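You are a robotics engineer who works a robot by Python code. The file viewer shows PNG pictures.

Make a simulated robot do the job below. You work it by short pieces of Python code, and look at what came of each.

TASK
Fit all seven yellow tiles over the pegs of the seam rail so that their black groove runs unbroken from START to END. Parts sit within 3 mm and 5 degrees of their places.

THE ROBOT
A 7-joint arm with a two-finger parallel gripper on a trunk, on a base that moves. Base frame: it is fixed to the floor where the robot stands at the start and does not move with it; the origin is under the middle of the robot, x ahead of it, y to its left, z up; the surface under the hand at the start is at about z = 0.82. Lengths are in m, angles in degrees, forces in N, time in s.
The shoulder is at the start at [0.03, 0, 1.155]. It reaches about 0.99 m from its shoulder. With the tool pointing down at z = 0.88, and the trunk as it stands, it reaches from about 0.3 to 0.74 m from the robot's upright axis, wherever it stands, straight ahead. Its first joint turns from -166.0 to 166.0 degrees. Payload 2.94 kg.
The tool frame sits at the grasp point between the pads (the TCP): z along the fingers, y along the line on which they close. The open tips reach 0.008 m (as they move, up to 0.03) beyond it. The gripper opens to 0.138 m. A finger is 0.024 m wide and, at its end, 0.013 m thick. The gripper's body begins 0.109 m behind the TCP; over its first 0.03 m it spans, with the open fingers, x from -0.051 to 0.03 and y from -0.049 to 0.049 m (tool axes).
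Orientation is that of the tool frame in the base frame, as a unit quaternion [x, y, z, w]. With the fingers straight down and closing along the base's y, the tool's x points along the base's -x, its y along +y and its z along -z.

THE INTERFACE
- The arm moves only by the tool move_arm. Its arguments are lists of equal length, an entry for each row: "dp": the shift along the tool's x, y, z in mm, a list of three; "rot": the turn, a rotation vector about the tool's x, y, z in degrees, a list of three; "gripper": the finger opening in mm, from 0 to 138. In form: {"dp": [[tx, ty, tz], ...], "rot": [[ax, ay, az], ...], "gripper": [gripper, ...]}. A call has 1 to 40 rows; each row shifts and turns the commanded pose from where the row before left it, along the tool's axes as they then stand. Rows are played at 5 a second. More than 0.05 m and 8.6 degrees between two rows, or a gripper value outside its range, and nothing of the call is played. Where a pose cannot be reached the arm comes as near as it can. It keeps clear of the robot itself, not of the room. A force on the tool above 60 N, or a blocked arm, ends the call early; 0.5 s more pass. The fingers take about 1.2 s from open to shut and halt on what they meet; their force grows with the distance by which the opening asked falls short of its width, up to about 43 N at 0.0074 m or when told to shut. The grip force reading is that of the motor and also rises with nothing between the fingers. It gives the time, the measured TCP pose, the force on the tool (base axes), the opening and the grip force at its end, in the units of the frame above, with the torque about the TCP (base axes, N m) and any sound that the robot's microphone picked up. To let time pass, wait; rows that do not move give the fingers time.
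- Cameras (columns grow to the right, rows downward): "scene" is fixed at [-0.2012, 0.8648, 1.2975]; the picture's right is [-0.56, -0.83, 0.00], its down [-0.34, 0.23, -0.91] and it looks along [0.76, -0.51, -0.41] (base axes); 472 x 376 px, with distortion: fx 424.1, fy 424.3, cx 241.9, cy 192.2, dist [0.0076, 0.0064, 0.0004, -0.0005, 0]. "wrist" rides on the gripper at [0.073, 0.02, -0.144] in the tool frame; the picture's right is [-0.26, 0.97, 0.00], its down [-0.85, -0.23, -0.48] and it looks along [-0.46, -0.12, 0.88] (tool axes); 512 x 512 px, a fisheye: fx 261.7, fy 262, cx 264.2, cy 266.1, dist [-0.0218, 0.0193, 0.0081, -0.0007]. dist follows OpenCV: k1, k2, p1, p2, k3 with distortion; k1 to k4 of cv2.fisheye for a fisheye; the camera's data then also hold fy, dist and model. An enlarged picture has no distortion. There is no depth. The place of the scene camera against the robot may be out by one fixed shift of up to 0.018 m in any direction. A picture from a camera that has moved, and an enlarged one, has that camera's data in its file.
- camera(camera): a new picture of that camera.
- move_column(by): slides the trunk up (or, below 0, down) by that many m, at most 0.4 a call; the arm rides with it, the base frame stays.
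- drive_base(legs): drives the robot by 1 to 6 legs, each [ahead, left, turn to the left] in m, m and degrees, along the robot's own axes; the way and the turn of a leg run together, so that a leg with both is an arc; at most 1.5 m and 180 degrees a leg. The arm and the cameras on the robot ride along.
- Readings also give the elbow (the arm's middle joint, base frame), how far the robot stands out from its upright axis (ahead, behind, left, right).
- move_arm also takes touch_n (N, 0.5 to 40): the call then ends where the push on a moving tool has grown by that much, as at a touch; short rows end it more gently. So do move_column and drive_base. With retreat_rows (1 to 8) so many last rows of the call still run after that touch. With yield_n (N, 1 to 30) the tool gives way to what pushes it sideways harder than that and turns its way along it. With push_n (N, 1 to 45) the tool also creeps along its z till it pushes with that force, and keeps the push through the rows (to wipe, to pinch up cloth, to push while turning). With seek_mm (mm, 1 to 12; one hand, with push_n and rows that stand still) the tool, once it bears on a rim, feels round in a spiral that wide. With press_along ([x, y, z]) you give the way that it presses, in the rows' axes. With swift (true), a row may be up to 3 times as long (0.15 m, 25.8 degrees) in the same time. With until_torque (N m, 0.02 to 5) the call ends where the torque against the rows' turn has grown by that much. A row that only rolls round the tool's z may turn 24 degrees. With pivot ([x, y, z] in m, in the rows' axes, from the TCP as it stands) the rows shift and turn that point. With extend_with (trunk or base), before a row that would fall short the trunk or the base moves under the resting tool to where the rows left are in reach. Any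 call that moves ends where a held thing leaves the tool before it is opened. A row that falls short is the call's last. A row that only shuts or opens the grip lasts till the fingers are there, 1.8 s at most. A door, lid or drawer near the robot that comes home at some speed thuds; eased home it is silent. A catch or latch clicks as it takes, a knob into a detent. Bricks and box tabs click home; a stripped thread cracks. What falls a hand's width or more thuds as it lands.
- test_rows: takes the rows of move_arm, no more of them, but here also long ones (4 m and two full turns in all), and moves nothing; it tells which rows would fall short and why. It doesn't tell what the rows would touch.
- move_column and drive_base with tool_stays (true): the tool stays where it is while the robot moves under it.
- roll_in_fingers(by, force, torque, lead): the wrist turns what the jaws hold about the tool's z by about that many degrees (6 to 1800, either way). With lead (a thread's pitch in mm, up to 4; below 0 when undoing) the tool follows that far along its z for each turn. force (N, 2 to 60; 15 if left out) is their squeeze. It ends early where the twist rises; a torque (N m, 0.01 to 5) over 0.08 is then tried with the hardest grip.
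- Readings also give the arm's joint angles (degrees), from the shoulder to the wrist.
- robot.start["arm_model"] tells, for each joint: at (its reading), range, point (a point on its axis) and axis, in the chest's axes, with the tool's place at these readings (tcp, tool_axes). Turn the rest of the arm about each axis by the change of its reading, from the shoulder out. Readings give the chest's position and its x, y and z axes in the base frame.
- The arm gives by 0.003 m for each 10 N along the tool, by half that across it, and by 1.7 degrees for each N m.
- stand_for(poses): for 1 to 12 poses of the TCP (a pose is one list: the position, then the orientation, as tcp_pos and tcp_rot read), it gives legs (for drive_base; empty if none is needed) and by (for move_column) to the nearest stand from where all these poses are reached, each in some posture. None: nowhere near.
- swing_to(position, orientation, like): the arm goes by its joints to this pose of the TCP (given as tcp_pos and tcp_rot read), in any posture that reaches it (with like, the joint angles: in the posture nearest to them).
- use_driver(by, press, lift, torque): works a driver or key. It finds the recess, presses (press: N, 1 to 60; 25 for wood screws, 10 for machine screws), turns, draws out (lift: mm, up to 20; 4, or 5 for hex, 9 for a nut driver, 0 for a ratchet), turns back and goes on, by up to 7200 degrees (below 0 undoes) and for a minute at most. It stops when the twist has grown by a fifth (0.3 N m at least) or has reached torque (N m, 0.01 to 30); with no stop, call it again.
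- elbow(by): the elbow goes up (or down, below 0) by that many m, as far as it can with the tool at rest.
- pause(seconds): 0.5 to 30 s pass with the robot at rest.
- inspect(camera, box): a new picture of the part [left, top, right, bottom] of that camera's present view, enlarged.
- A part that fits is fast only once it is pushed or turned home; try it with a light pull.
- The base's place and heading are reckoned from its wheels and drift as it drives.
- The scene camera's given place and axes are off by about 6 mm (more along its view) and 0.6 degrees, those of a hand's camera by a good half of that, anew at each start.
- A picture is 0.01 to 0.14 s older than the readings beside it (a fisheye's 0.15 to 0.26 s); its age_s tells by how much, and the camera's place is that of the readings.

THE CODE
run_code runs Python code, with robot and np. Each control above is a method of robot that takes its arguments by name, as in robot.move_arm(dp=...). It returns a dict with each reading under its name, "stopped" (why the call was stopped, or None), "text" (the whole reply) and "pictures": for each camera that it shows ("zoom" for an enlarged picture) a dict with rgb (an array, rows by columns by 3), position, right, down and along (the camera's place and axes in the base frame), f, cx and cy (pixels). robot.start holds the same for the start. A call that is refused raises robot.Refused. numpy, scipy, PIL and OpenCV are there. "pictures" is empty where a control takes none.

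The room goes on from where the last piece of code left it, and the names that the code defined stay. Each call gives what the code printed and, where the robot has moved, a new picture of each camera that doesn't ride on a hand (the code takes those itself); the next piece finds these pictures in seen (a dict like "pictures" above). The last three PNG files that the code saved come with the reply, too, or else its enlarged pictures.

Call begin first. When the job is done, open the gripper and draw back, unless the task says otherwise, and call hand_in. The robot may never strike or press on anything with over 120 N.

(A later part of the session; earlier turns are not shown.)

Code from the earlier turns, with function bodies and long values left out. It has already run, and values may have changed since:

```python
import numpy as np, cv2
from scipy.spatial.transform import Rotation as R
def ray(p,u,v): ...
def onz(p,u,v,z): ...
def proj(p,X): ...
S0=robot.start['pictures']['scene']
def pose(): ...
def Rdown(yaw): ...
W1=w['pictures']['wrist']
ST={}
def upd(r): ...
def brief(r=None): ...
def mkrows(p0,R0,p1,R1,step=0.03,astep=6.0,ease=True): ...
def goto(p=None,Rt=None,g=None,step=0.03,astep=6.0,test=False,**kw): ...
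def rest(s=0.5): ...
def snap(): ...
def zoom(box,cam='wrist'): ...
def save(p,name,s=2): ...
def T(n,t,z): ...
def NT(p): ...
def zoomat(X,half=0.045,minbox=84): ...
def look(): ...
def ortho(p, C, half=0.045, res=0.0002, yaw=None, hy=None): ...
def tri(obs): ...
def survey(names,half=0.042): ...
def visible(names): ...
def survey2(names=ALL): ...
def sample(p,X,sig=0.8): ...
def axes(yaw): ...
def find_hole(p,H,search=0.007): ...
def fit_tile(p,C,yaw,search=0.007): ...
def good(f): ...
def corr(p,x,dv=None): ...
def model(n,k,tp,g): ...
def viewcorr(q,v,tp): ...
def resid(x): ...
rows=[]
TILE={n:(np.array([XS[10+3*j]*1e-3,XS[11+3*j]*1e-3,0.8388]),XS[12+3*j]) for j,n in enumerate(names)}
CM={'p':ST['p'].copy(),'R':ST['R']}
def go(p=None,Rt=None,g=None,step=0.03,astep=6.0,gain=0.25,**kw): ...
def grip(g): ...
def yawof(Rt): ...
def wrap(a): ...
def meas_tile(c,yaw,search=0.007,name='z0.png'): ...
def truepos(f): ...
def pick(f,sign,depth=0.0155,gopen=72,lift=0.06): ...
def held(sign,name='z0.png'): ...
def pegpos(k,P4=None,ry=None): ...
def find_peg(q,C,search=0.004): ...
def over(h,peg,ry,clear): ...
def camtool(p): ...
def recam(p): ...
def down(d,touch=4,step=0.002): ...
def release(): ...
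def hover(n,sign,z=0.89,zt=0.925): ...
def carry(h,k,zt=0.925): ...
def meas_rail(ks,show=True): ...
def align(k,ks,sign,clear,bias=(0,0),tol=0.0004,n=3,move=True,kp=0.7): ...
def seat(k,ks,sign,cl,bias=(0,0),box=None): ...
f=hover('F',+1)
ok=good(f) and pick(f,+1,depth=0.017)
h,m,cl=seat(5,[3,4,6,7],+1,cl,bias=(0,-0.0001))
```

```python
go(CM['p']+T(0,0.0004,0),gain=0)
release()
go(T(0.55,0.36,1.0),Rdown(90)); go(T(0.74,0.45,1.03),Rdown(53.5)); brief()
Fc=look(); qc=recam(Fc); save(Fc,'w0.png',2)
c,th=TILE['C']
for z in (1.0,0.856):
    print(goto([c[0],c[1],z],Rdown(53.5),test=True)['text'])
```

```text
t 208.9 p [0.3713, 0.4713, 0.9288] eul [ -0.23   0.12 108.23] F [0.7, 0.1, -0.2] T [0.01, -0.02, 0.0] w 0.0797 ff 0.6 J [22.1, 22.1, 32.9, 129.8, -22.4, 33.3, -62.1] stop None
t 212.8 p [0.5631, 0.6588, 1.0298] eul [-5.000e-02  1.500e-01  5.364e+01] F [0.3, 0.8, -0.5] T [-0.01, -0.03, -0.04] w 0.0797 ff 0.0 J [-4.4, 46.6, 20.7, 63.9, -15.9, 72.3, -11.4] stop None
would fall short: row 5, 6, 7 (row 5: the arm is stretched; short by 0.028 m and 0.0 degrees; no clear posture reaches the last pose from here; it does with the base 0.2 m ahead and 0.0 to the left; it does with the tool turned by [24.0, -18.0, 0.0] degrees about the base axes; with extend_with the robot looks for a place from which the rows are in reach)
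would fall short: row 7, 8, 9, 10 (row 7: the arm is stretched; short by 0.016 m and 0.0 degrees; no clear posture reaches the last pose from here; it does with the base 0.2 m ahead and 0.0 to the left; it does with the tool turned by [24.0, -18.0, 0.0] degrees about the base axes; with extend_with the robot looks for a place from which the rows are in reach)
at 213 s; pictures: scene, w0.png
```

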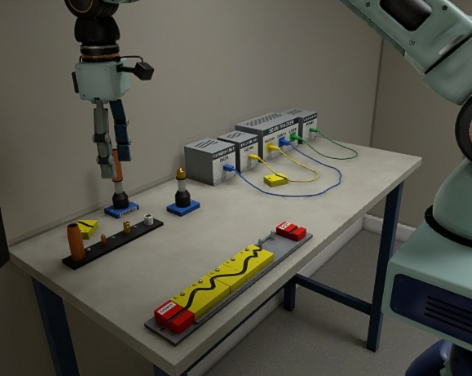

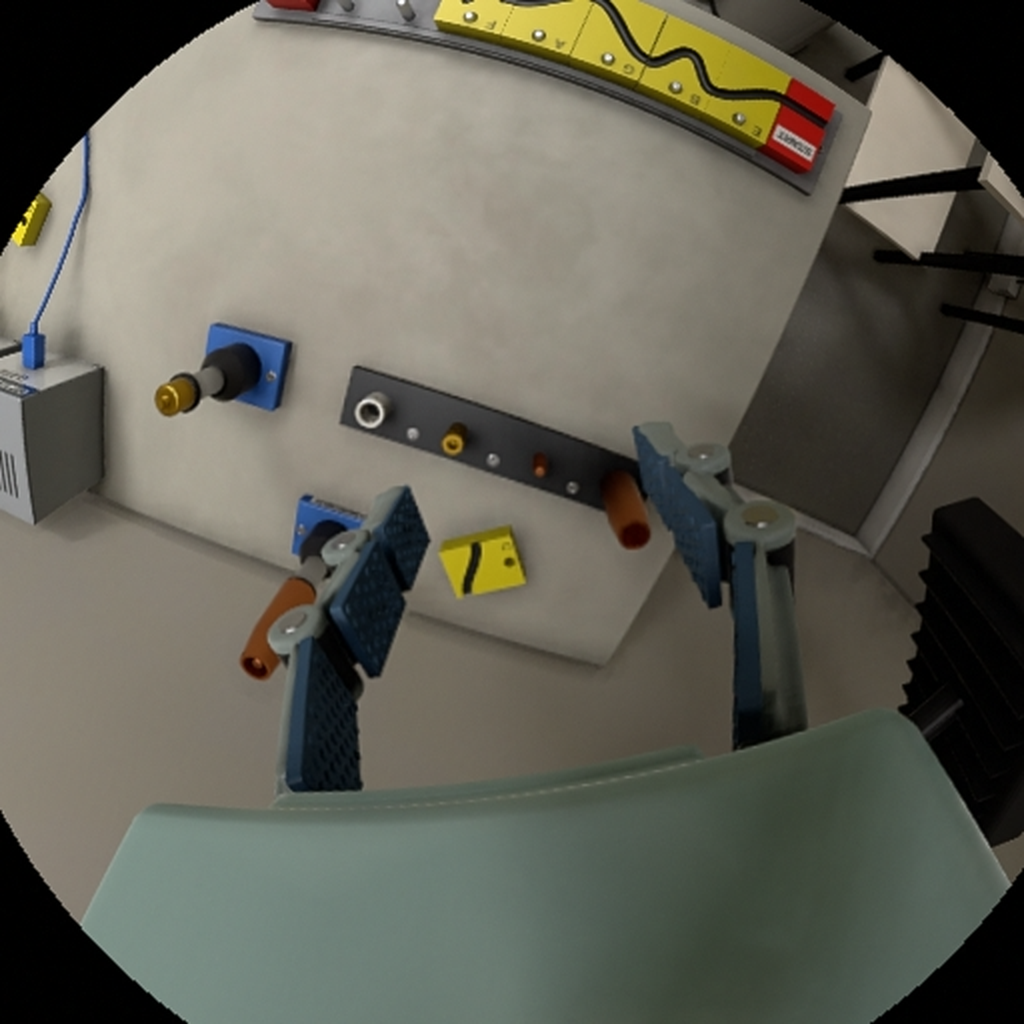

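```python
print('back corner',NT(onz(qc,600/2,665/2,0.821)).round(3),'edge',NT(onz(qc,420/2,615/2,0.821)).round(3),NT(onz(qc,100/2,497/2,0.821)).round(3))
print('finished top',NT(tri([(qc,257/2,665/2),(S0,114,150)])).round(3),'base',NT(onz(qc,330/2,535/2,0.832)).round(3))
print('nozzle top',NT(tri([(qc,633/2,535/2),(W1,543/2,770/2)])).round(3))
print('lamp',NT(tri([(qc,938/2,507/2),(W1,707/2,712/2)])).round(3),NT(tri([(qc,975/2,498/2),(W1,740/2,690/2)])).round(3),NT(tri([(qc,975/2,498/2),(S0,9,262)])).round(3))
def Rlean(psi,lam): return Rdown(psi)*R.from_euler('y',-lam,degrees=True)
RL=Rlean(53.5,16); print(RL.apply([0,0,1]))
tip=np.array([c[0],c[1],0.8275])
pg=tip-RL.apply([0,0,0.028])
for dz in (0.11,0.04,0):
    print(goto(pg+[0,0,dz],RL,test=True)['text'])
print(NT(pg))
```

```text
back corner [0.958 0.602 0.821] edge [0.959 0.432 0.821] [0.957 0.091 0.821]
finished top [0.879 0.348 0.991] base [0.901 0.344 0.832]
nozzle top [0.79  0.537 0.895]
lamp [0.683 0.694 0.949] [0.665 0.721 0.95 ] [0.66  0.692 0.962]
[ 0.16395538  0.22157298 -0.9612617 ]
every row is in reach
every row is in reach
every row is in reach
[0.8741687  0.46262217 0.85441533]
at 213 s; pictures: scene
```

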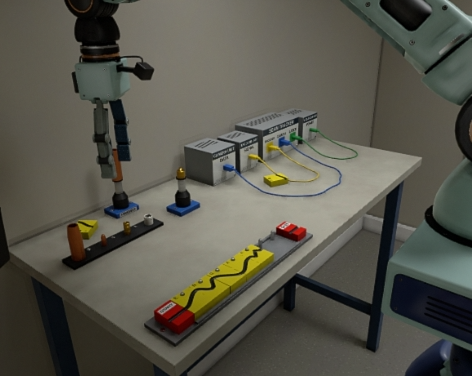

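```python
go(T(0.78,0.465,1.0),RL,g=74,step=0.02); go(pg+[0,0,0.11],step=0.015); brief()
go(pg+[0,0,0.04],step=0.01,touch_n=6); brief()
f=meas_tile(c,th)
zs=zoom([50,90,190,270],'scene'); save(zs,'z1.png')
```

```text
t 216.9 p [0.688, 0.7099, 0.9651] eul [-1.000e-02 -1.584e+01  5.354e+01] F [-0.9, 0.1, 0.0] T [0.01, -0.01, 0.0] w 0.074 ff 0.3 J [-3.5, 64.8, 21.7, 41.3, -14.8, 61.2, -19.3] stop None
t 220.2 p [0.6871, 0.7101, 0.8957] eul [ -0.11 -16.04  53.56] F [-1.1, -0.2, 0.4] T [-0.01, -0.03, 0.01] w 0.074 ff 0.2 J [-3.3, 69.5, 20.7, 43.7, -15.1, 54.2, -19.7] stop None
tile [880.1 469.2 838.8] yaw 143.57 L 55.72 W 43.13 r 4.33 he 0.02 [0.02 0.04 0.04 0.06]
at 221 s; pictures: scene, z0.png, z1.png
```

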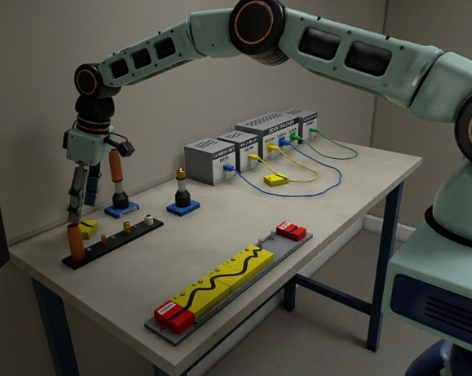

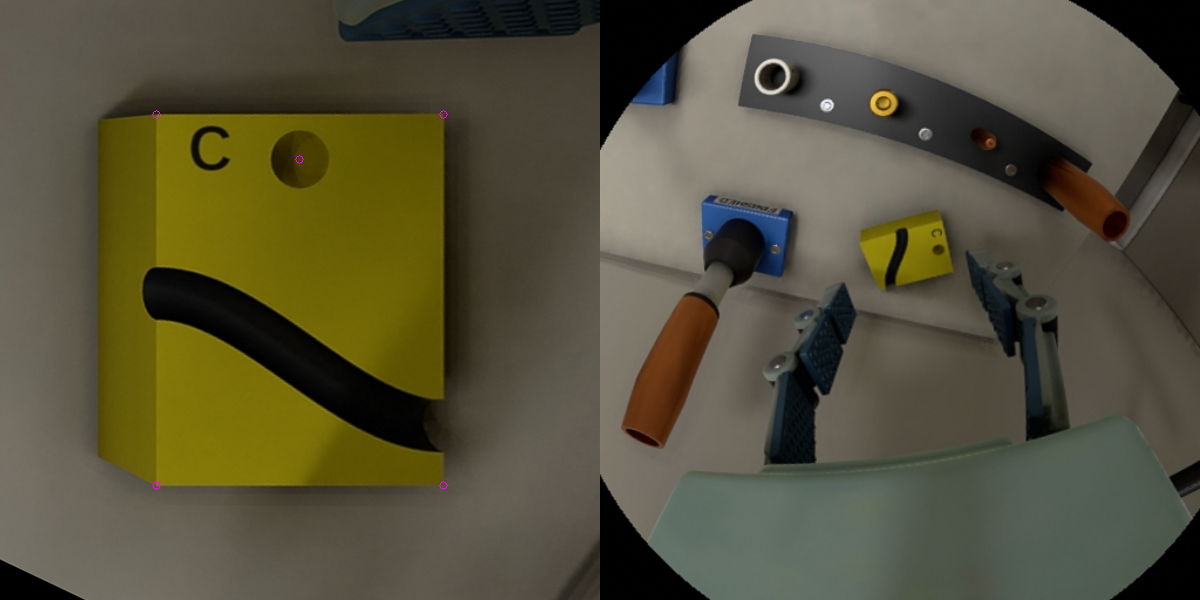

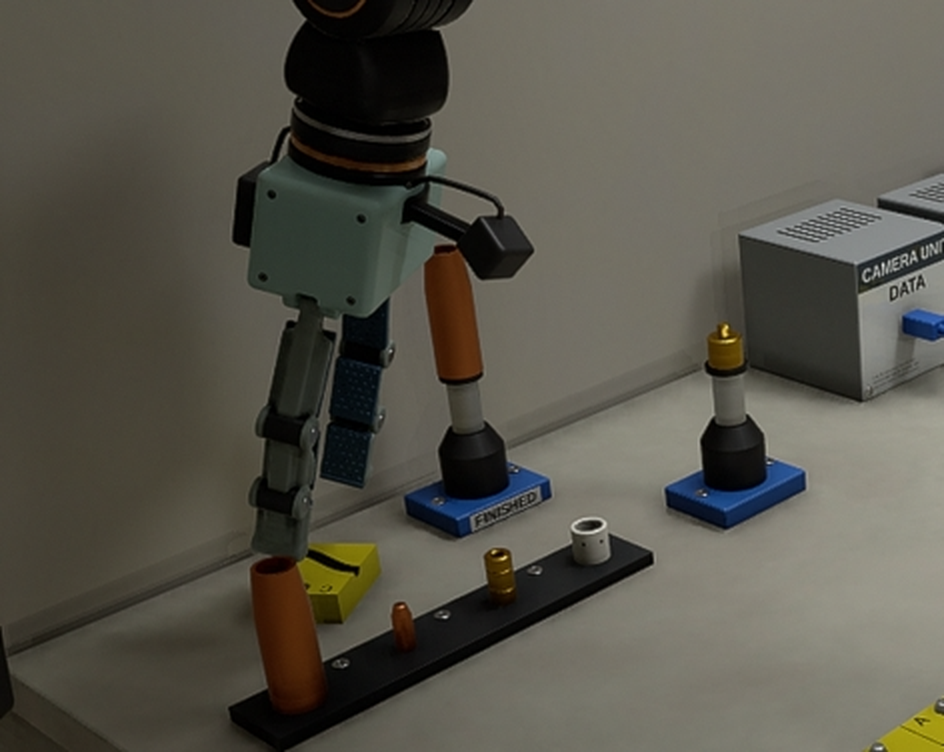

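```python
cc,H=truepos(f); print(NT(cc))
RL=Rlean(f['yaw']-90,16); pg=cc+[0,0,-0.0103]-RL.apply([0,0,0.028])
go(pg+[0,0,0.022],RL,g=72,gain=0,step=0.01)
r=go(pg,gain=0,step=0.004,touch_n=4); brief()
if not r['stopped']:
    grip(60); grip(49); rest(); brief()
    relC=CM['R'].inv().apply(cc-CM['p']); zC=CM['p'][2]-cc[2]
    go(CM['p']+[0,0,0.11],gain=0,step=0.012); brief()
    f=meas_tile(CM['p']+CM['R'].apply(relC),f['yaw'])
```

```text
[0.88024295 0.46931791 0.83848914]
t 223.4 p [0.687, 0.7105, 0.8545] eul [-1.000e-02 -1.584e+01  5.354e+01] F [-0.3, -0.8, -0.5] T [0.01, -0.01, 0.0] w 0.0723 ff 0.0 J [-3.7, 73.4, 20.2, 42.4, -15.2, 51.6, -20.1] stop None
t 225.2 p [0.6896, 0.7098, 0.8557] eul [  0.1  -15.89  53.53] F [-0.11, -0.23, 0.01] T [0.08, -0.01, 0.0] w 0.0561 ff 33.7 J [-3.7, 73.4, 20.3, 42.2, -15.2, 51.8, -20.1] stop None
t 228.0 p [0.6883, 0.7124, 0.9649] eul [  0.1  -15.89  53.53] F [-1.2, 0.6, -1.3] T [-0.01, -0.06, 0.0] w 0.0561 ff 33.6 J [-4.1, 65.5, 20.8, 39.7, -13.8, 62.0, -19.8] stop None
tile [879.7 469.1 948.5] yaw 143.60 L 55.66 W 43.13 r 4.33 he 0.03 [0.1  0.1  0.05 0.06]
at 229 s; pictures: scene, z0.png
```

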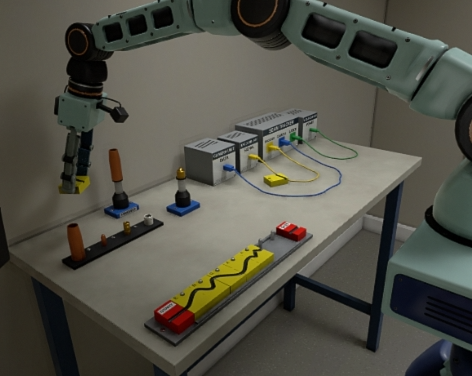

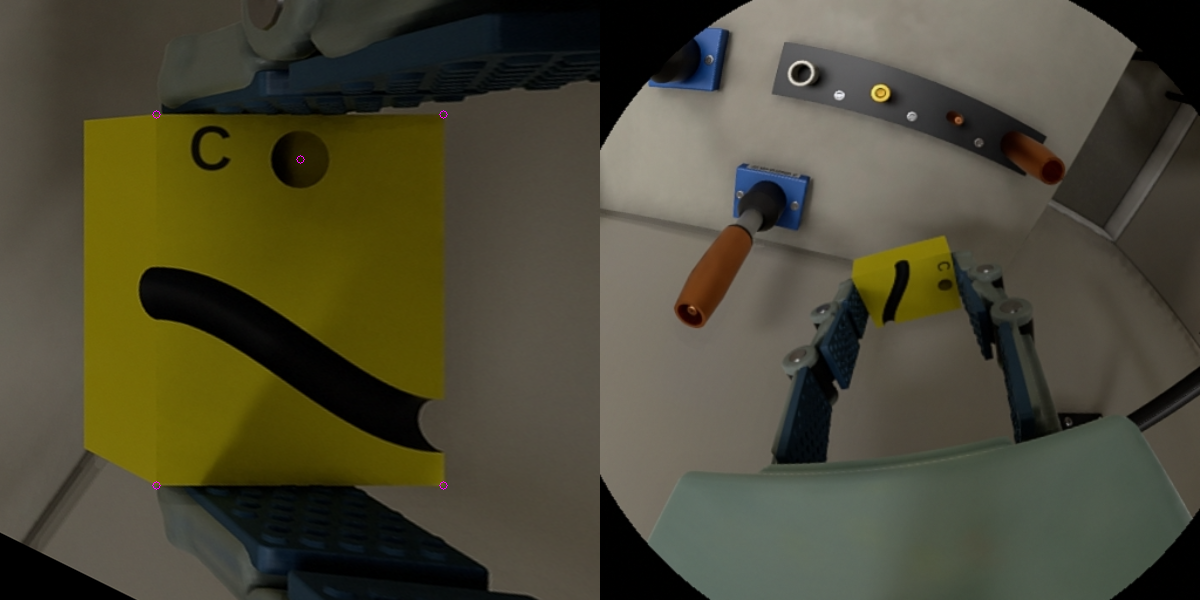

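```python
go(T(0.64,0.43,0.965),step=0.02); brief()
RL2=Rlean(-50,16)
go(T(0.63,0.40,0.955),Rlean(0,16)); go(T(0.63,0.37,0.94),RL2); brief()
go(T(0.63,0.37,0.866),step=0.012); brief()
s=down(0.018,touch=4)
if s:
    cC=CM['p']+CM['R'].apply(relC); cC[2]=0.8388; TILE['C']=(cC,40.0)
    grip(60); grip(72); go(CM['p']+[0,0,0.025],gain=0,step=0.008); go(CM['p']+[0,0,0.045],g=80)
    go(None,Rdown(-50))
    f=hover('C',+1)
```

```text
t 231.7 p [0.4755, 0.6051, 0.9661] eul [ -0.06 -15.94  53.55] F [-0.4, -0.1, 0.2] T [0.02, 0.01, 0.01] w 0.0561 ff 33.8 J [8.6, 28.1, 25.5, 111.7, -12.0, 28.1, -12.7] stop None
t 236.8 p [0.4863, 0.5457, 0.9383] eul [ 2.000e-02 -1.584e+01 -4.992e+01] F [-0.3, 0.7, 0.5] T [0.0, 0.02, 0.0] w 0.0561 ff 33.1 J [-32.3, 34.4, -18.8, 104.6, -8.0, 41.3, 90.8] stop None
t 239.0 p [0.4851, 0.5471, 0.8642] eul [ -0.   -15.83 -49.77] F [-0.1, 0.2, -0.8] T [-0.01, 0.0, -0.02] w 0.0561 ff 33.3 J [-32.0, 43.0, -18.0, 105.1, -6.8, 32.6, 92.4] stop None
STOPPED stopped in row 8: the force on the tool changed by as much as was asked; the commanded pose now lies on the row's line, as far along as the tool got
t 241.1 p [0.4852, 0.5473, 0.8558] eul [  0.15 -15.89 -49.79] F [-1.4, 0.1, 0.8] T [0.02, -0.01, 0.0] w 0.0561 ff 33.8 J [-31.8, 44.2, -17.9, 104.8, -6.6, 31.6, 92.4] stop stopped in row 8: the force on the tool changed by as much as was asked; the commanded pose now lies on the row's line, as far along as the tool got
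t 242.1 p [0.4851, 0.5454, 0.8555] eul [  0.11 -15.94 -50.2 ] F [-0.33, 0.08, -0.53] T [-0.04, -0.02, 0.03] w 0.0561 ff 33.7 J [-31.8, 44.2, -18.1, 104.8, -6.4, 31.7, 92.6] stop None
t 256.2 p [0.4887, 0.5412, 0.8912] eul [ 1.5000e-01 -6.0000e-02  1.2995e+02] F [0.4, 0.5, -0.2] T [-0.01, 0.02, 0.01] w 0.08 ff 0.1 J [16.3, 43.7, 33.0, 102.3, -32.8, 44.0, -78.0] stop None
tile [633.8 361.1 838.8] yaw 39.83 L 56.01 W 43.31 r 4.36 he 0.01 [0.02 0.03 0.02 0.03]
at 257 s; pictures: scene, z0.png
```

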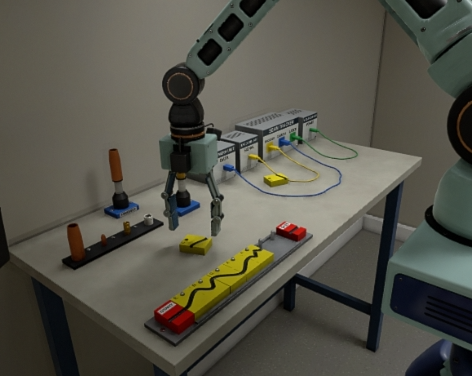

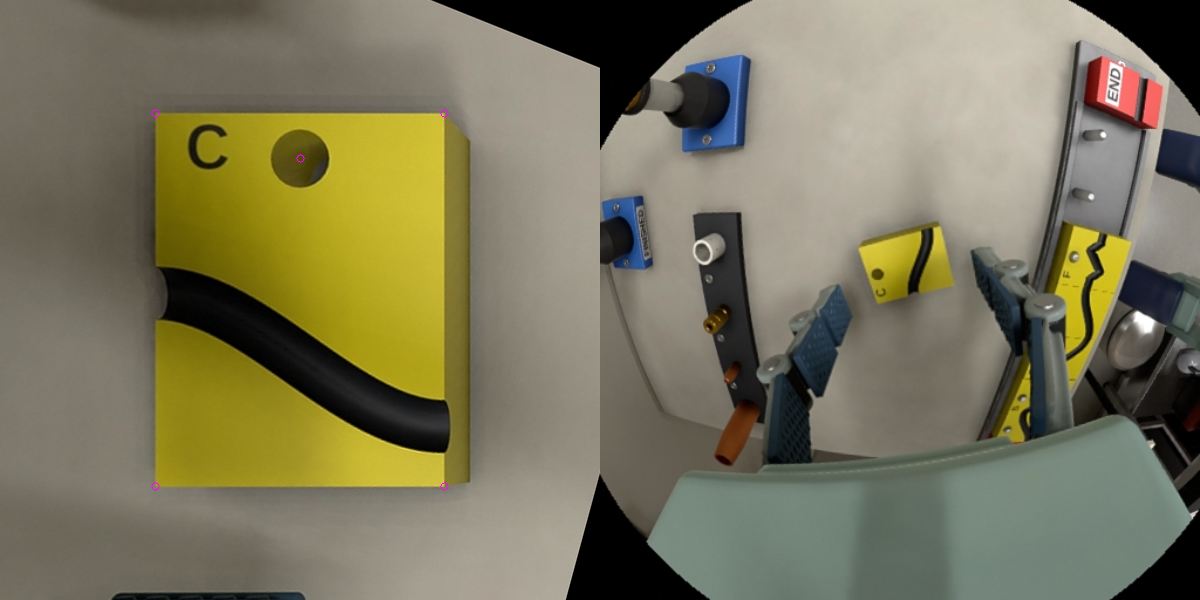

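```python
ok=good(f) and pick(f,+1,depth=0.017)
if ok:
    h=held(+1); carry(h,6)
    h,m,cl=align(6,[4,5,7],+1,0.002,bias=(0,0),n=2,tol=0.0006); save(m['im'],'z1.png',1.5)
```

```text
top [633.9 360.9 839.4]
t 258.9 p [0.4924, 0.538, 0.856] eul [ 5.0000e-02 -1.0000e-01  1.2995e+02] F [0.2, -0.4, 0.7] T [0.02, 0.02, 0.05] w 0.0719 ff 0.1 J [14.8, 47.3, 30.5, 102.0, -35.0, 40.7, -76.7] stop None
t 260.8 p [0.4924, 0.5379, 0.8561] eul [ 5.0000e-02 -1.0000e-01  1.2995e+02] F [0.03, -0.14, -0.09] T [0.02, -0.01, 0.0] w 0.0559 ff 34.1 J [14.8, 47.3, 30.5, 102.0, -35.0, 40.7, -76.7] stop None
t 262.7 p [0.491, 0.5381, 0.916] eul [ 5.0000e-02 -1.0000e-01  1.2995e+02] F [-0.2, -0.3, 0.8] T [-0.02, 0.03, 0.0] w 0.0559 ff 33.5 J [17.9, 40.9, 34.6, 102.1, -30.8, 46.8, -79.9] stop None
tile [633.8 360.8 898.7] yaw 39.63 L 55.68 W 43.12 r 4.34 he 0.02 [0.07 0.04 0.2  0.03]
in hand c [-0.08  0.08 18.07] H [-1.000e-02 -2.106e+01  1.807e+01] dyaw -90.20
t 266.7 p [0.3841, 0.4273, 0.8915] eul [-9.0000e-02 -7.0000e-02  1.0855e+02] F [0.6, 0.1, -0.6] T [0.01, 0.01, 0.02] w 0.0559 ff 33.5 J [25.3, 27.2, 28.1, 130.9, -27.7, 27.5, -65.3] stop None
tile [497.9 288.3 874.2] yaw 18.25 L 55.75 W 43.15 r 4.34 he 0.01 [0.05 0.03 0.09 0.02]
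in hand c [-0.05  0.14 17.9 ] H [  0.03 -21.01  17.91] dyaw -90.17
rail p4 [518.87 376.68 851.95] yaw 17.99 pitch -0.24 res [0.02 0.03 0.01]
>> hole err n,t [-0.22  0.32] yaw -0.25 bottom above peg top 5.2
tile [497.7 288.6 871. ] yaw 18.07 L 55.77 W 43.17 r 4.33 he 0.02 [0.05 0.03 0.07 0.02]
in hand c [-0.04  0.16 17.85] H [  0.04 -20.98  17.85] dyaw -90.17
rail p4 [518.77 376.3  851.59] yaw 18.29 pitch 0.02 res [0.11 0.44 0.04]
>> hole err n,t [ 0.33 -0.27] yaw 0.22 bottom above peg top 2.8
at 268 s; pictures: scene, z0.png, z1.png
```

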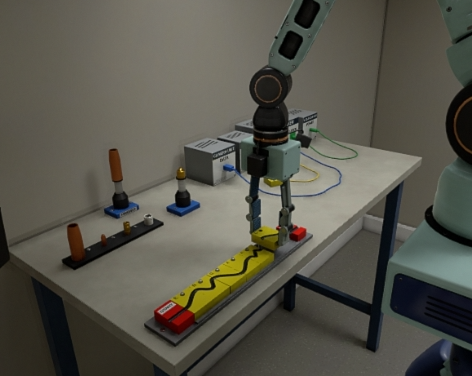

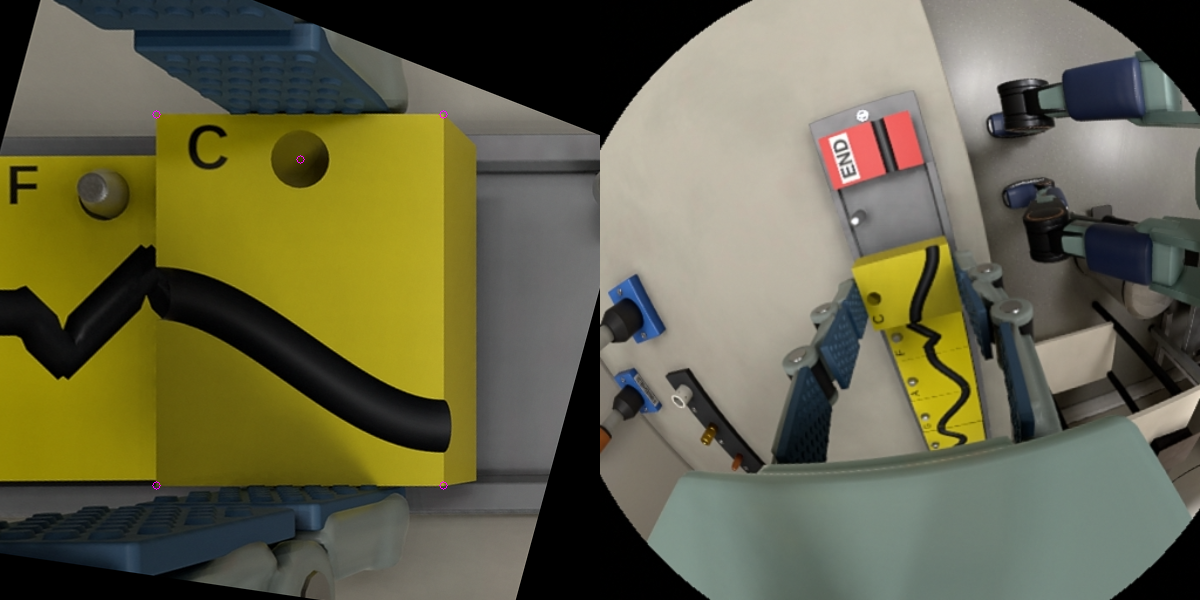

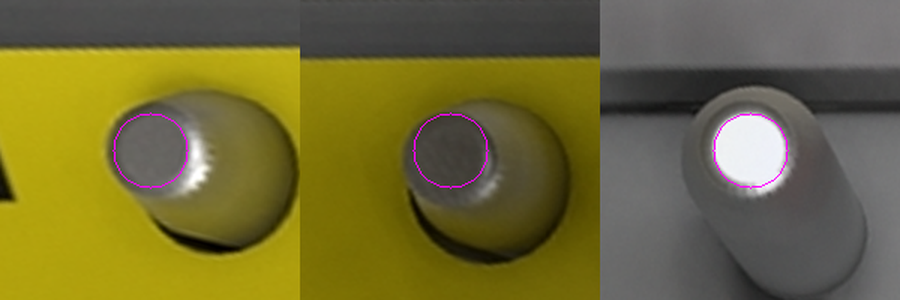

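```python
h,m,cl=seat(6,[4,5,7],+1,cl,bias=(0,-0.0001))
```

```text
t 269.3 p [0.3845, 0.4286, 0.8837] eul [-9.0000e-02 -7.0000e-02  1.0807e+02] F [0.5, -0.3, -0.6] T [0.0, -0.01, 0.02] w 0.0559 ff 33.9 J [23.9, 28.3, 26.7, 130.9, -28.8, 26.2, -63.6] stop None
t 269.8 p [0.3845, 0.4286, 0.8837] eul [-9.0000e-02 -7.0000e-02  1.0807e+02] F [0.26, -0.02, -0.4] T [-0.02, -0.02, 0.0] w 0.0559 ff 32.7 J [23.8, 28.3, 26.7, 130.9, -28.8, 26.2, -63.6] stop None
tile [497.7 288.6 866.2] yaw 18.06 L 55.77 W 43.17 r 4.34 he 0.02 [0.04 0.2  0.04 0.02]
in hand c [-0.04  0.15 17.85] H [  0.04 -21.    17.85] dyaw -90.17
rail p4 [518.52 376.29 851.53] yaw 18.47 pitch 0.96 res [0.1  0.34 0.04]
>> hole err n,t [ 0.32 -0.35] yaw 0.41 bottom above peg top -0.5
tile [498.  288.2 866.2] yaw 18.35 L 55.70 W 43.11 r 4.33 he 0.02 [0.04 0.07 0.05 0.02]
in hand c [-0.07  0.09 18.06] H [-1.000e-02 -2.107e+01  1.806e+01] dyaw -90.17
rail p4 [518.24 376.36 851.81] yaw 18.20 pitch 0.29 res [0.11 0.58 0.04]
>> hole err n,t [-0.66 -0.11] yaw -0.15 bottom above peg top -2.0
STOPPED stopped in row 12: the force on the tool changed by as much as was asked; the commanded pose now lies on the row's line, as far along as the tool got
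t 274.2 p [0.3842, 0.4289, 0.8652] eul [-7.0000e-02  9.0000e-02  1.0864e+02] F [-0.9, 0.4, -0.5] T [0.0, 0.02, -0.02] w 0.0559 ff 33.3 J [21.4, 31.1, 23.8, 130.7, -31.5, 23.5, -61.7] stop stopped in row 12: the force on the tool changed by as much as was asked; the commanded pose now lies on the row's line, as far along as the tool got
t 275.2 p [0.3842, 0.4289, 0.8652] eul [-1.6000e-01  3.0000e-02  1.0864e+02] F [0.01, 0.08, 0.04] T [-0.02, -0.01, 0.0] w 0.0559 ff 33.2 J [21.4, 31.1, 23.8, 130.7, -31.5, 23.5, -61.7] stop None
tile [498.  288.3 847.5] yaw 18.35 L 55.78 W 43.16 r 4.39 he 0.02 [0.04 0.03 0.09 0.02]
in hand c [-0.02  0.13 17.86] H [  0.03 -20.99  17.86] dyaw -90.17
rail p4 [518.72 376.03 851.88] yaw 18.04 pitch 0.31 res [0.1  0.42 0.04]
>> hole err n,t [-0.36 -0.3 ] yaw -0.31 bottom above peg top -20.6
at 276 s; pictures: scene, z0.png, z1.png
```

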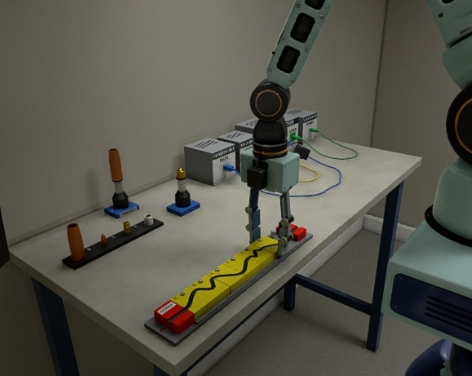

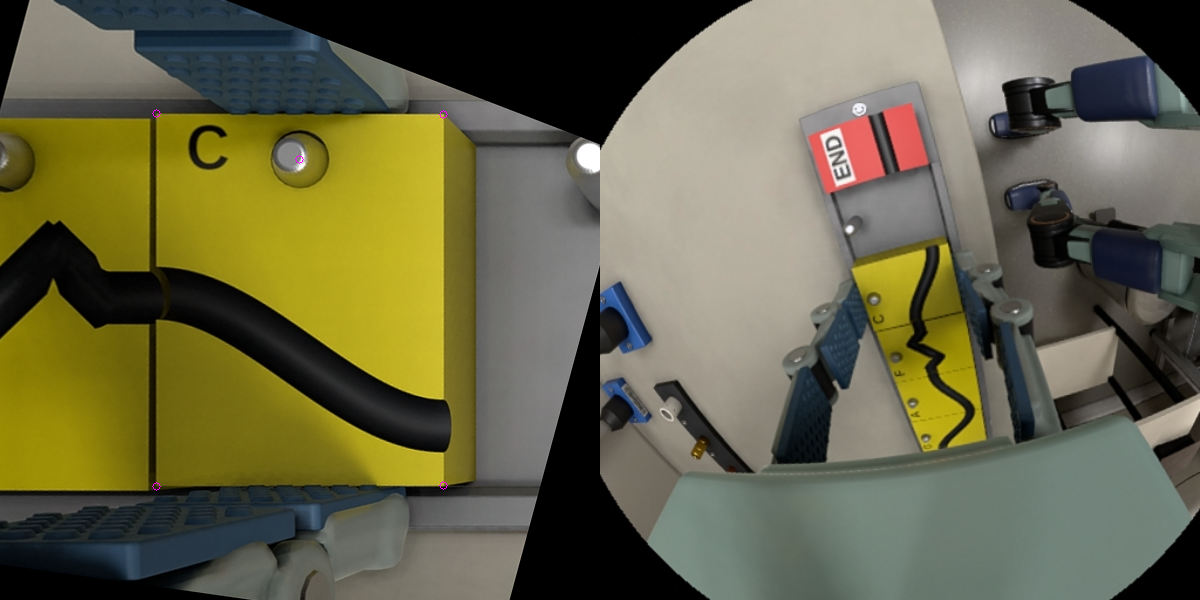

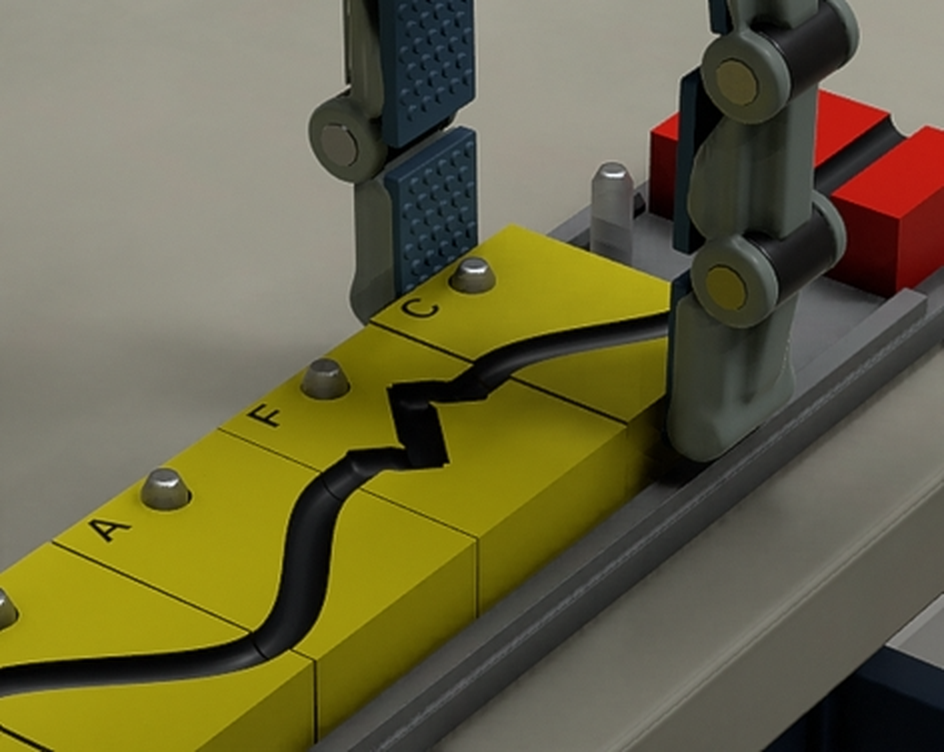

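```python
go(CM['p']+T(0,0.0005,0),gain=0)
release()
go(T(0.60,0.10,0.95),Rdown(30))
f=hover('D',-1,z=0.90,zt=0.95)
q=recam(zoomat(TILE['D'][0],0.07)); save(ortho(q,f['c']-[0,0,0.0145],0.07,0.0002,yaw=f['yaw']),'z1.png',1)
zs=zoom([245,150,315,200],'scene'); save(zs,'z2.png')
```

```text
t 279.6 p [0.3844, 0.4274, 0.9305] eul [ -0.23   0.12 108.55] F [-0.2, 0.7, 0.3] T [0.03, 0.01, -0.02] w 0.0806 ff 0.1 J [30.0, 21.5, 33.3, 130.4, -21.7, 33.1, -70.6] stop None
t 287.0 p [0.6747, 0.1881, 0.8986] eul [-0.11 -0.01 -7.34] F [0.0, 0.1, -0.4] T [0.01, 0.01, -0.04] w 0.0806 ff 0.3 J [30.3, 58.1, 1.1, 61.7, -1.3, 60.3, -3.6] stop None
tile [702.  -28.5 838.8] yaw 82.85 L 56.03 W 43.32 r 4.35 he 0.01 [0.02 0.02 0.03 0.02]
at 287 s; pictures: scene, z0.png, z1.png, z2.png
```

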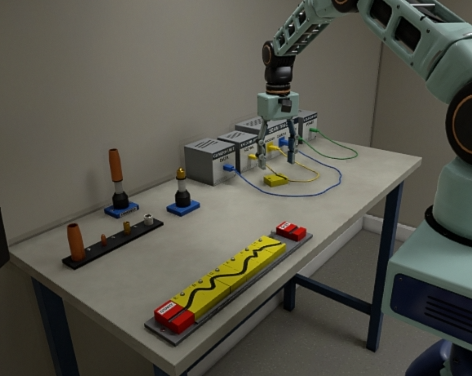

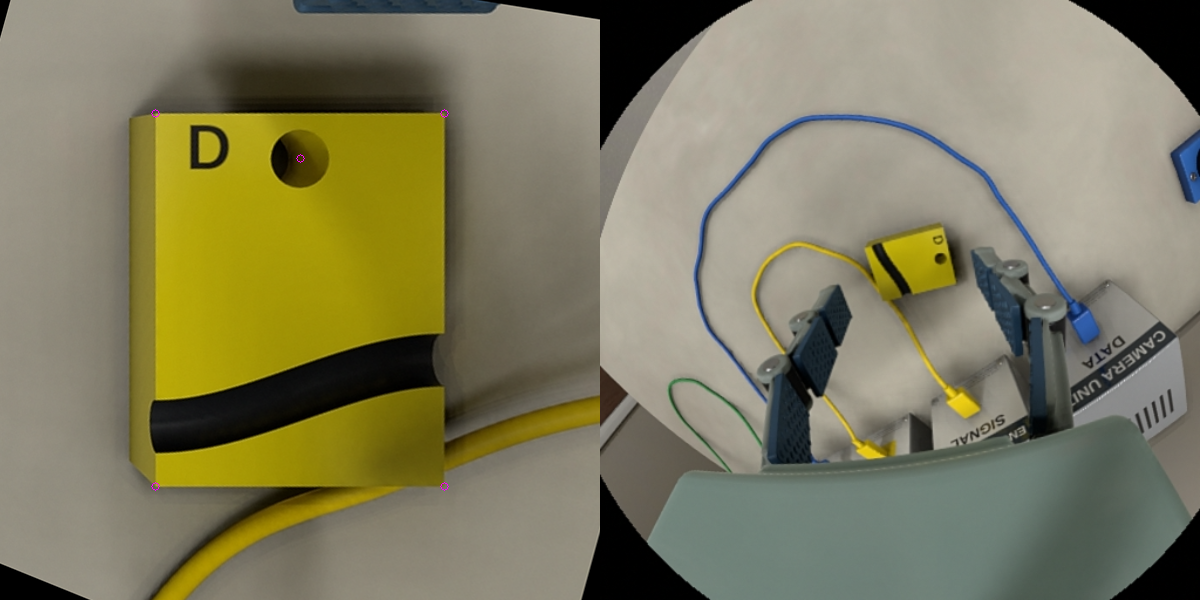

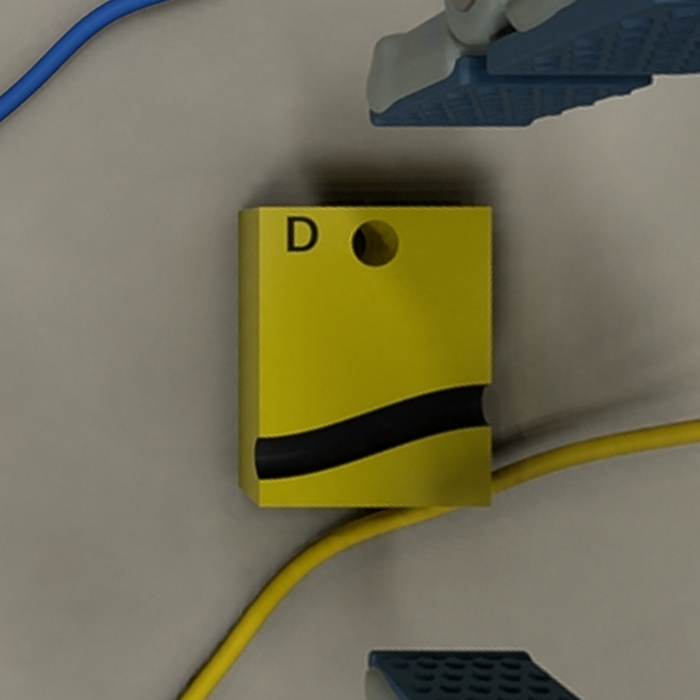

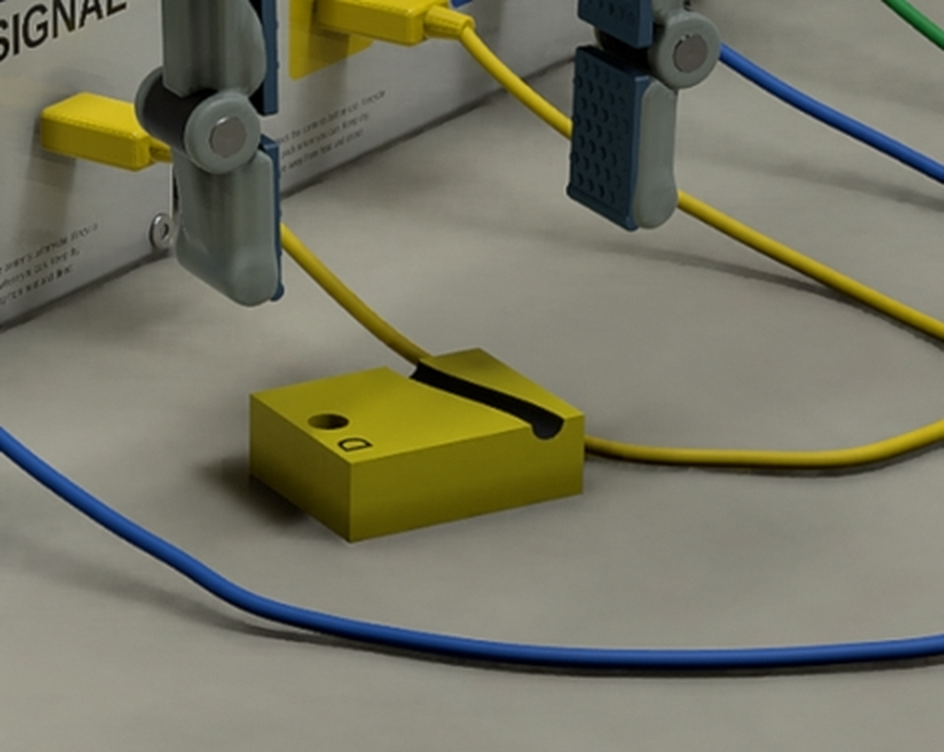

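```python
qa=q; fD=f
go(T(0.70,-0.075,0.93),step=0.015); go(None,Rdown(45)); look(); qb=recam(zoomat(TILE['D'][0],0.07))
fb=fit_tile(qb,fD['c'],fD['yaw']); print(NT(fb['c'])*1e3,fb['yaw'],fb['L'],fb['W'],fb['errs'])
ca,_=truepos(fD); cb,_=truepos(fb)
rows=[]
for dz in (0.0145,0.0115,0.008):
    oa=ortho(qa,ca-[0,0,dz],0.05,0.0002,yaw=fD['yaw'])[250:]; ob=ortho(qb,cb-[0,0,dz],0.05,0.0002,yaw=fb['yaw'])[250:]
    rows.append(np.hstack([oa,ob,(oa//2+ob//2)]))
save(np.vstack(rows),'z1.png',1); save(qb,'z2.png',1.5)
print(NT(qa['position']),NT(qb['position']))
```

```text
[703.16523576 -27.03895993 838.8       ] 77.25450470081864 0.05472161117597183 0.04137549776374886 [0.79801922 0.88334874 0.56424712 1.32687094]
Traceback (most recent call last):
  File "code41", line 5, in <module>
    ca,_=truepos(fD); cb,_=truepos(fb)
                           ~~~~~~~^^^^
  File "code16", line 3, in truepos
    s=(f['L']+f['W'])/(LT+WT); o=f['q']['position']
                                 ~^^^^^
KeyError: 'q'
at 292 s; pictures: scene, 658_zoom.png
```

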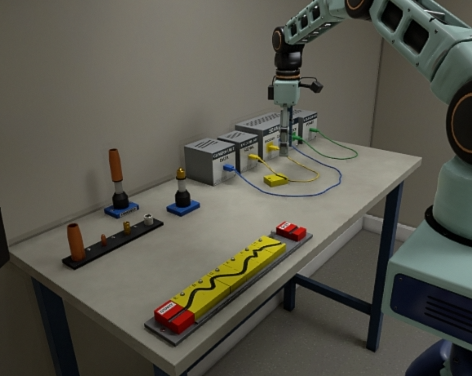

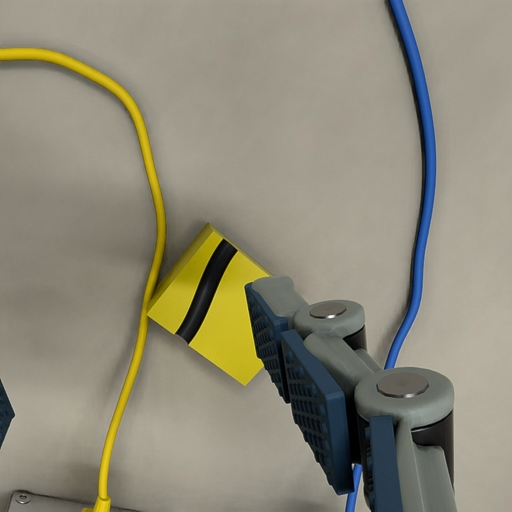

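```python
rows=[]
for dz in (0,0.007,0.011,0.0145):
    oa=ortho(qa,ca-[0,0,dz],0.05,0.0002,yaw=fD['yaw'])[270:]; ob=ortho(qb,ca-[0,0,dz],0.05,0.0002,yaw=fD['yaw'])[270:]
    rows.append(np.hstack([oa,ob,(oa//2+ob//2)]))
save(np.vstack(rows),'z1.png',1)
print(NT(qa['position']),NT(qb['position']))
```

```text
[0.64469972 0.01915342 1.04313036] [ 0.62800268 -0.08880746  1.073899  ]
at 292 s; pictures: z1.png
```

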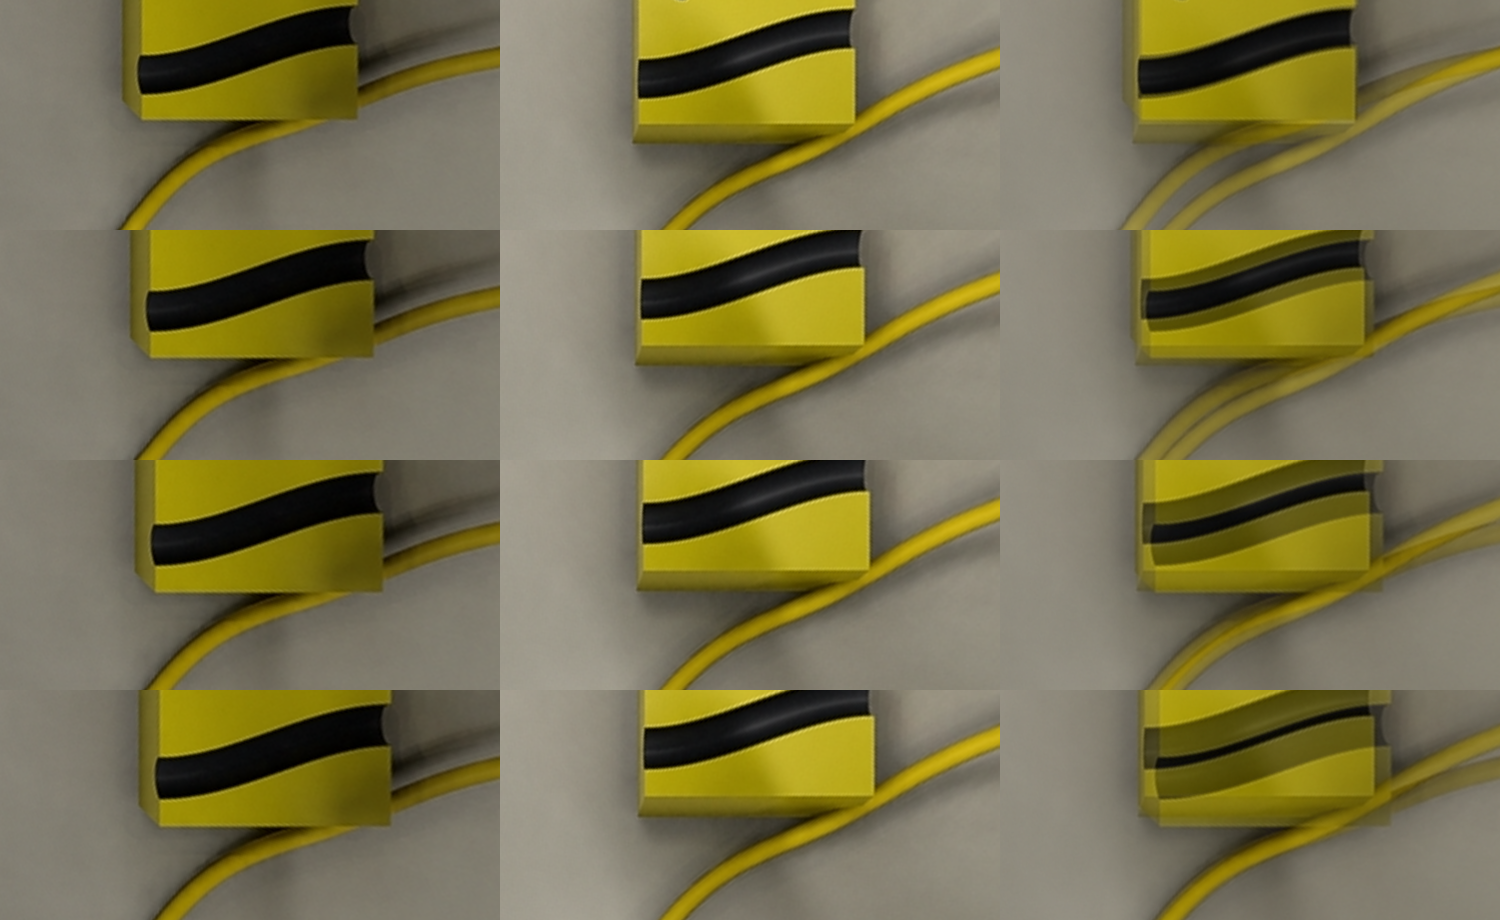

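```python
a,l=axes(fD['yaw']); cg=ca+a*0.004
go([cg[0],cg[1],0.93],Rdown(fD['yaw']),g=62); go([cg[0],cg[1],0.89],step=0.012); brief()
f=meas_tile(ca,fD['yaw']); cD,_=truepos(f); print(NT(cD))
```

```text
t 295.6 p [0.6748, 0.1929, 0.8895] eul [-1.000e-02  1.600e-01  8.287e+01] F [0.3, 0.4, -0.3] T [-0.01, -0.03, -0.03] w 0.0622 ff 0.2 J [38.7, 60.0, 18.9, 62.3, -19.0, 60.5, -84.1] stop None
tile [702.3 -29.7 839.4] yaw 82.82 L 56.11 W 43.20 r 4.35 he 0.01 [0.03 0.02 0.02 0.03]
[ 0.70211972 -0.0298546   0.83999061]
at 296 s; pictures: scene, z0.png
```

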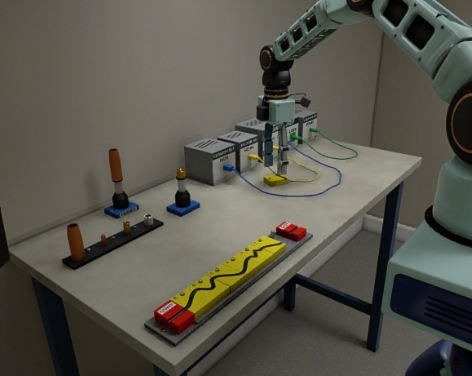

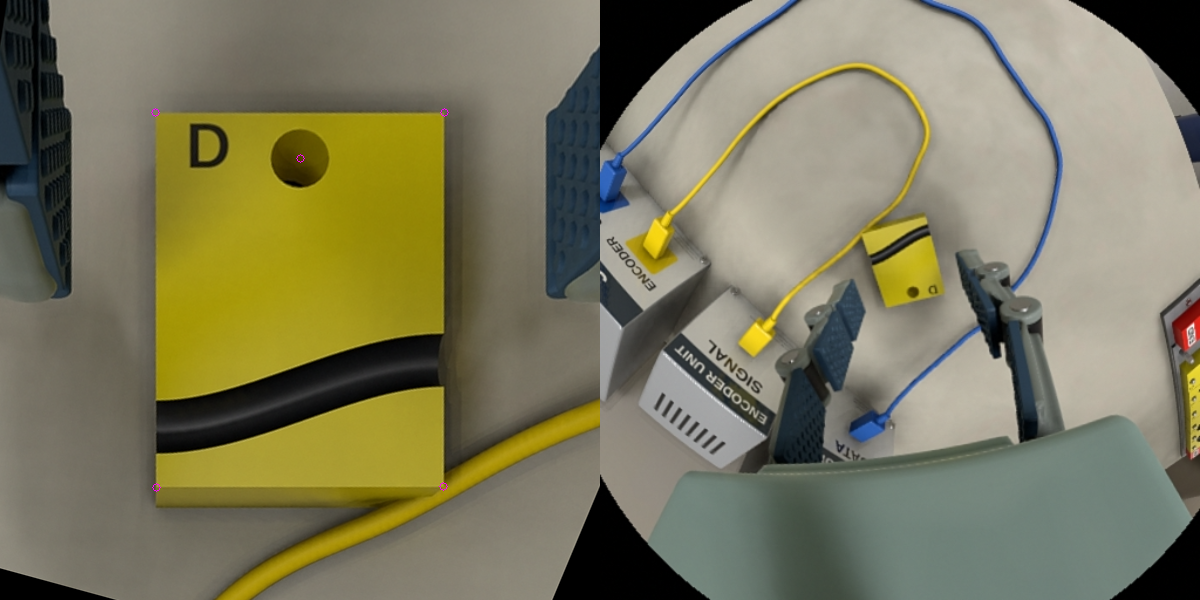

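```python
a,l=axes(f['yaw']); pg=cD+a*0.004+[0,0,0.0175]
go(pg+[0,0,0.02],Rdown(f['yaw']),g=57,gain=0,step=0.01)
r=go(pg,gain=0,step=0.004,touch_n=4); brief()
if not r['stopped']:
    grip(47); grip(36.5); rest(); brief()
    relD=CM['R'].inv().apply(cD-CM['p'])
    go(CM['p']+a*0.004+[0,0,0.003],gain=0,step=0.002); brief()
    go(CM['p']+[0,0,0.07],gain=0,step=0.01); brief()
    f=meas_tile(CM['p']+CM['R'].apply(relD),f['yaw'])
    zs=zoom([235,130,345,210],'scene'); save(zs,'z2.png')
```

```text
t 298.4 p [0.6763, 0.1926, 0.8571] eul [-1.000e-02  1.600e-01  8.287e+01] F [-1.0, -0.4, -0.2] T [-0.01, 0.04, -0.01] w 0.0569 ff 0.1 J [38.4, 63.3, 18.3, 61.3, -19.4, 58.1, -84.1] stop None
t 300.3 p [0.6762, 0.1927, 0.8572] eul [-0.14 -0.33 82.87] F [0.0, 0.04, -0.02] T [-0.01, 0.01, 0.01] w 0.0434 ff 33.0 J [38.7, 63.1, 18.5, 61.7, -19.2, 57.8, -84.3] stop None
t 301.5 p [0.6776, 0.1966, 0.8599] eul [-0.14 -0.33 82.87] F [0.6, -0.1, 0.4] T [0.04, 0.01, -0.02] w 0.0434 ff 32.9 J [38.5, 62.7, 18.6, 61.9, -19.1, 57.9, -84.0] stop None
t 303.8 p [0.6789, 0.1966, 0.9308] eul [-0.14 -0.33 82.87] F [-0.5, 0.9, -0.4] T [-0.02, -0.02, 0.0] w 0.0434 ff 33.2 J [38.8, 57.0, 19.5, 60.9, -17.8, 64.5, -84.7] stop None
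tile [703.3 -26.8 913. ] yaw 83.16 L 55.64 W 43.03 r 4.31 he 0.02 [0.03 0.33 0.02 0.1 ]
at 304 s; pictures: scene, z0.png, z2.png
```

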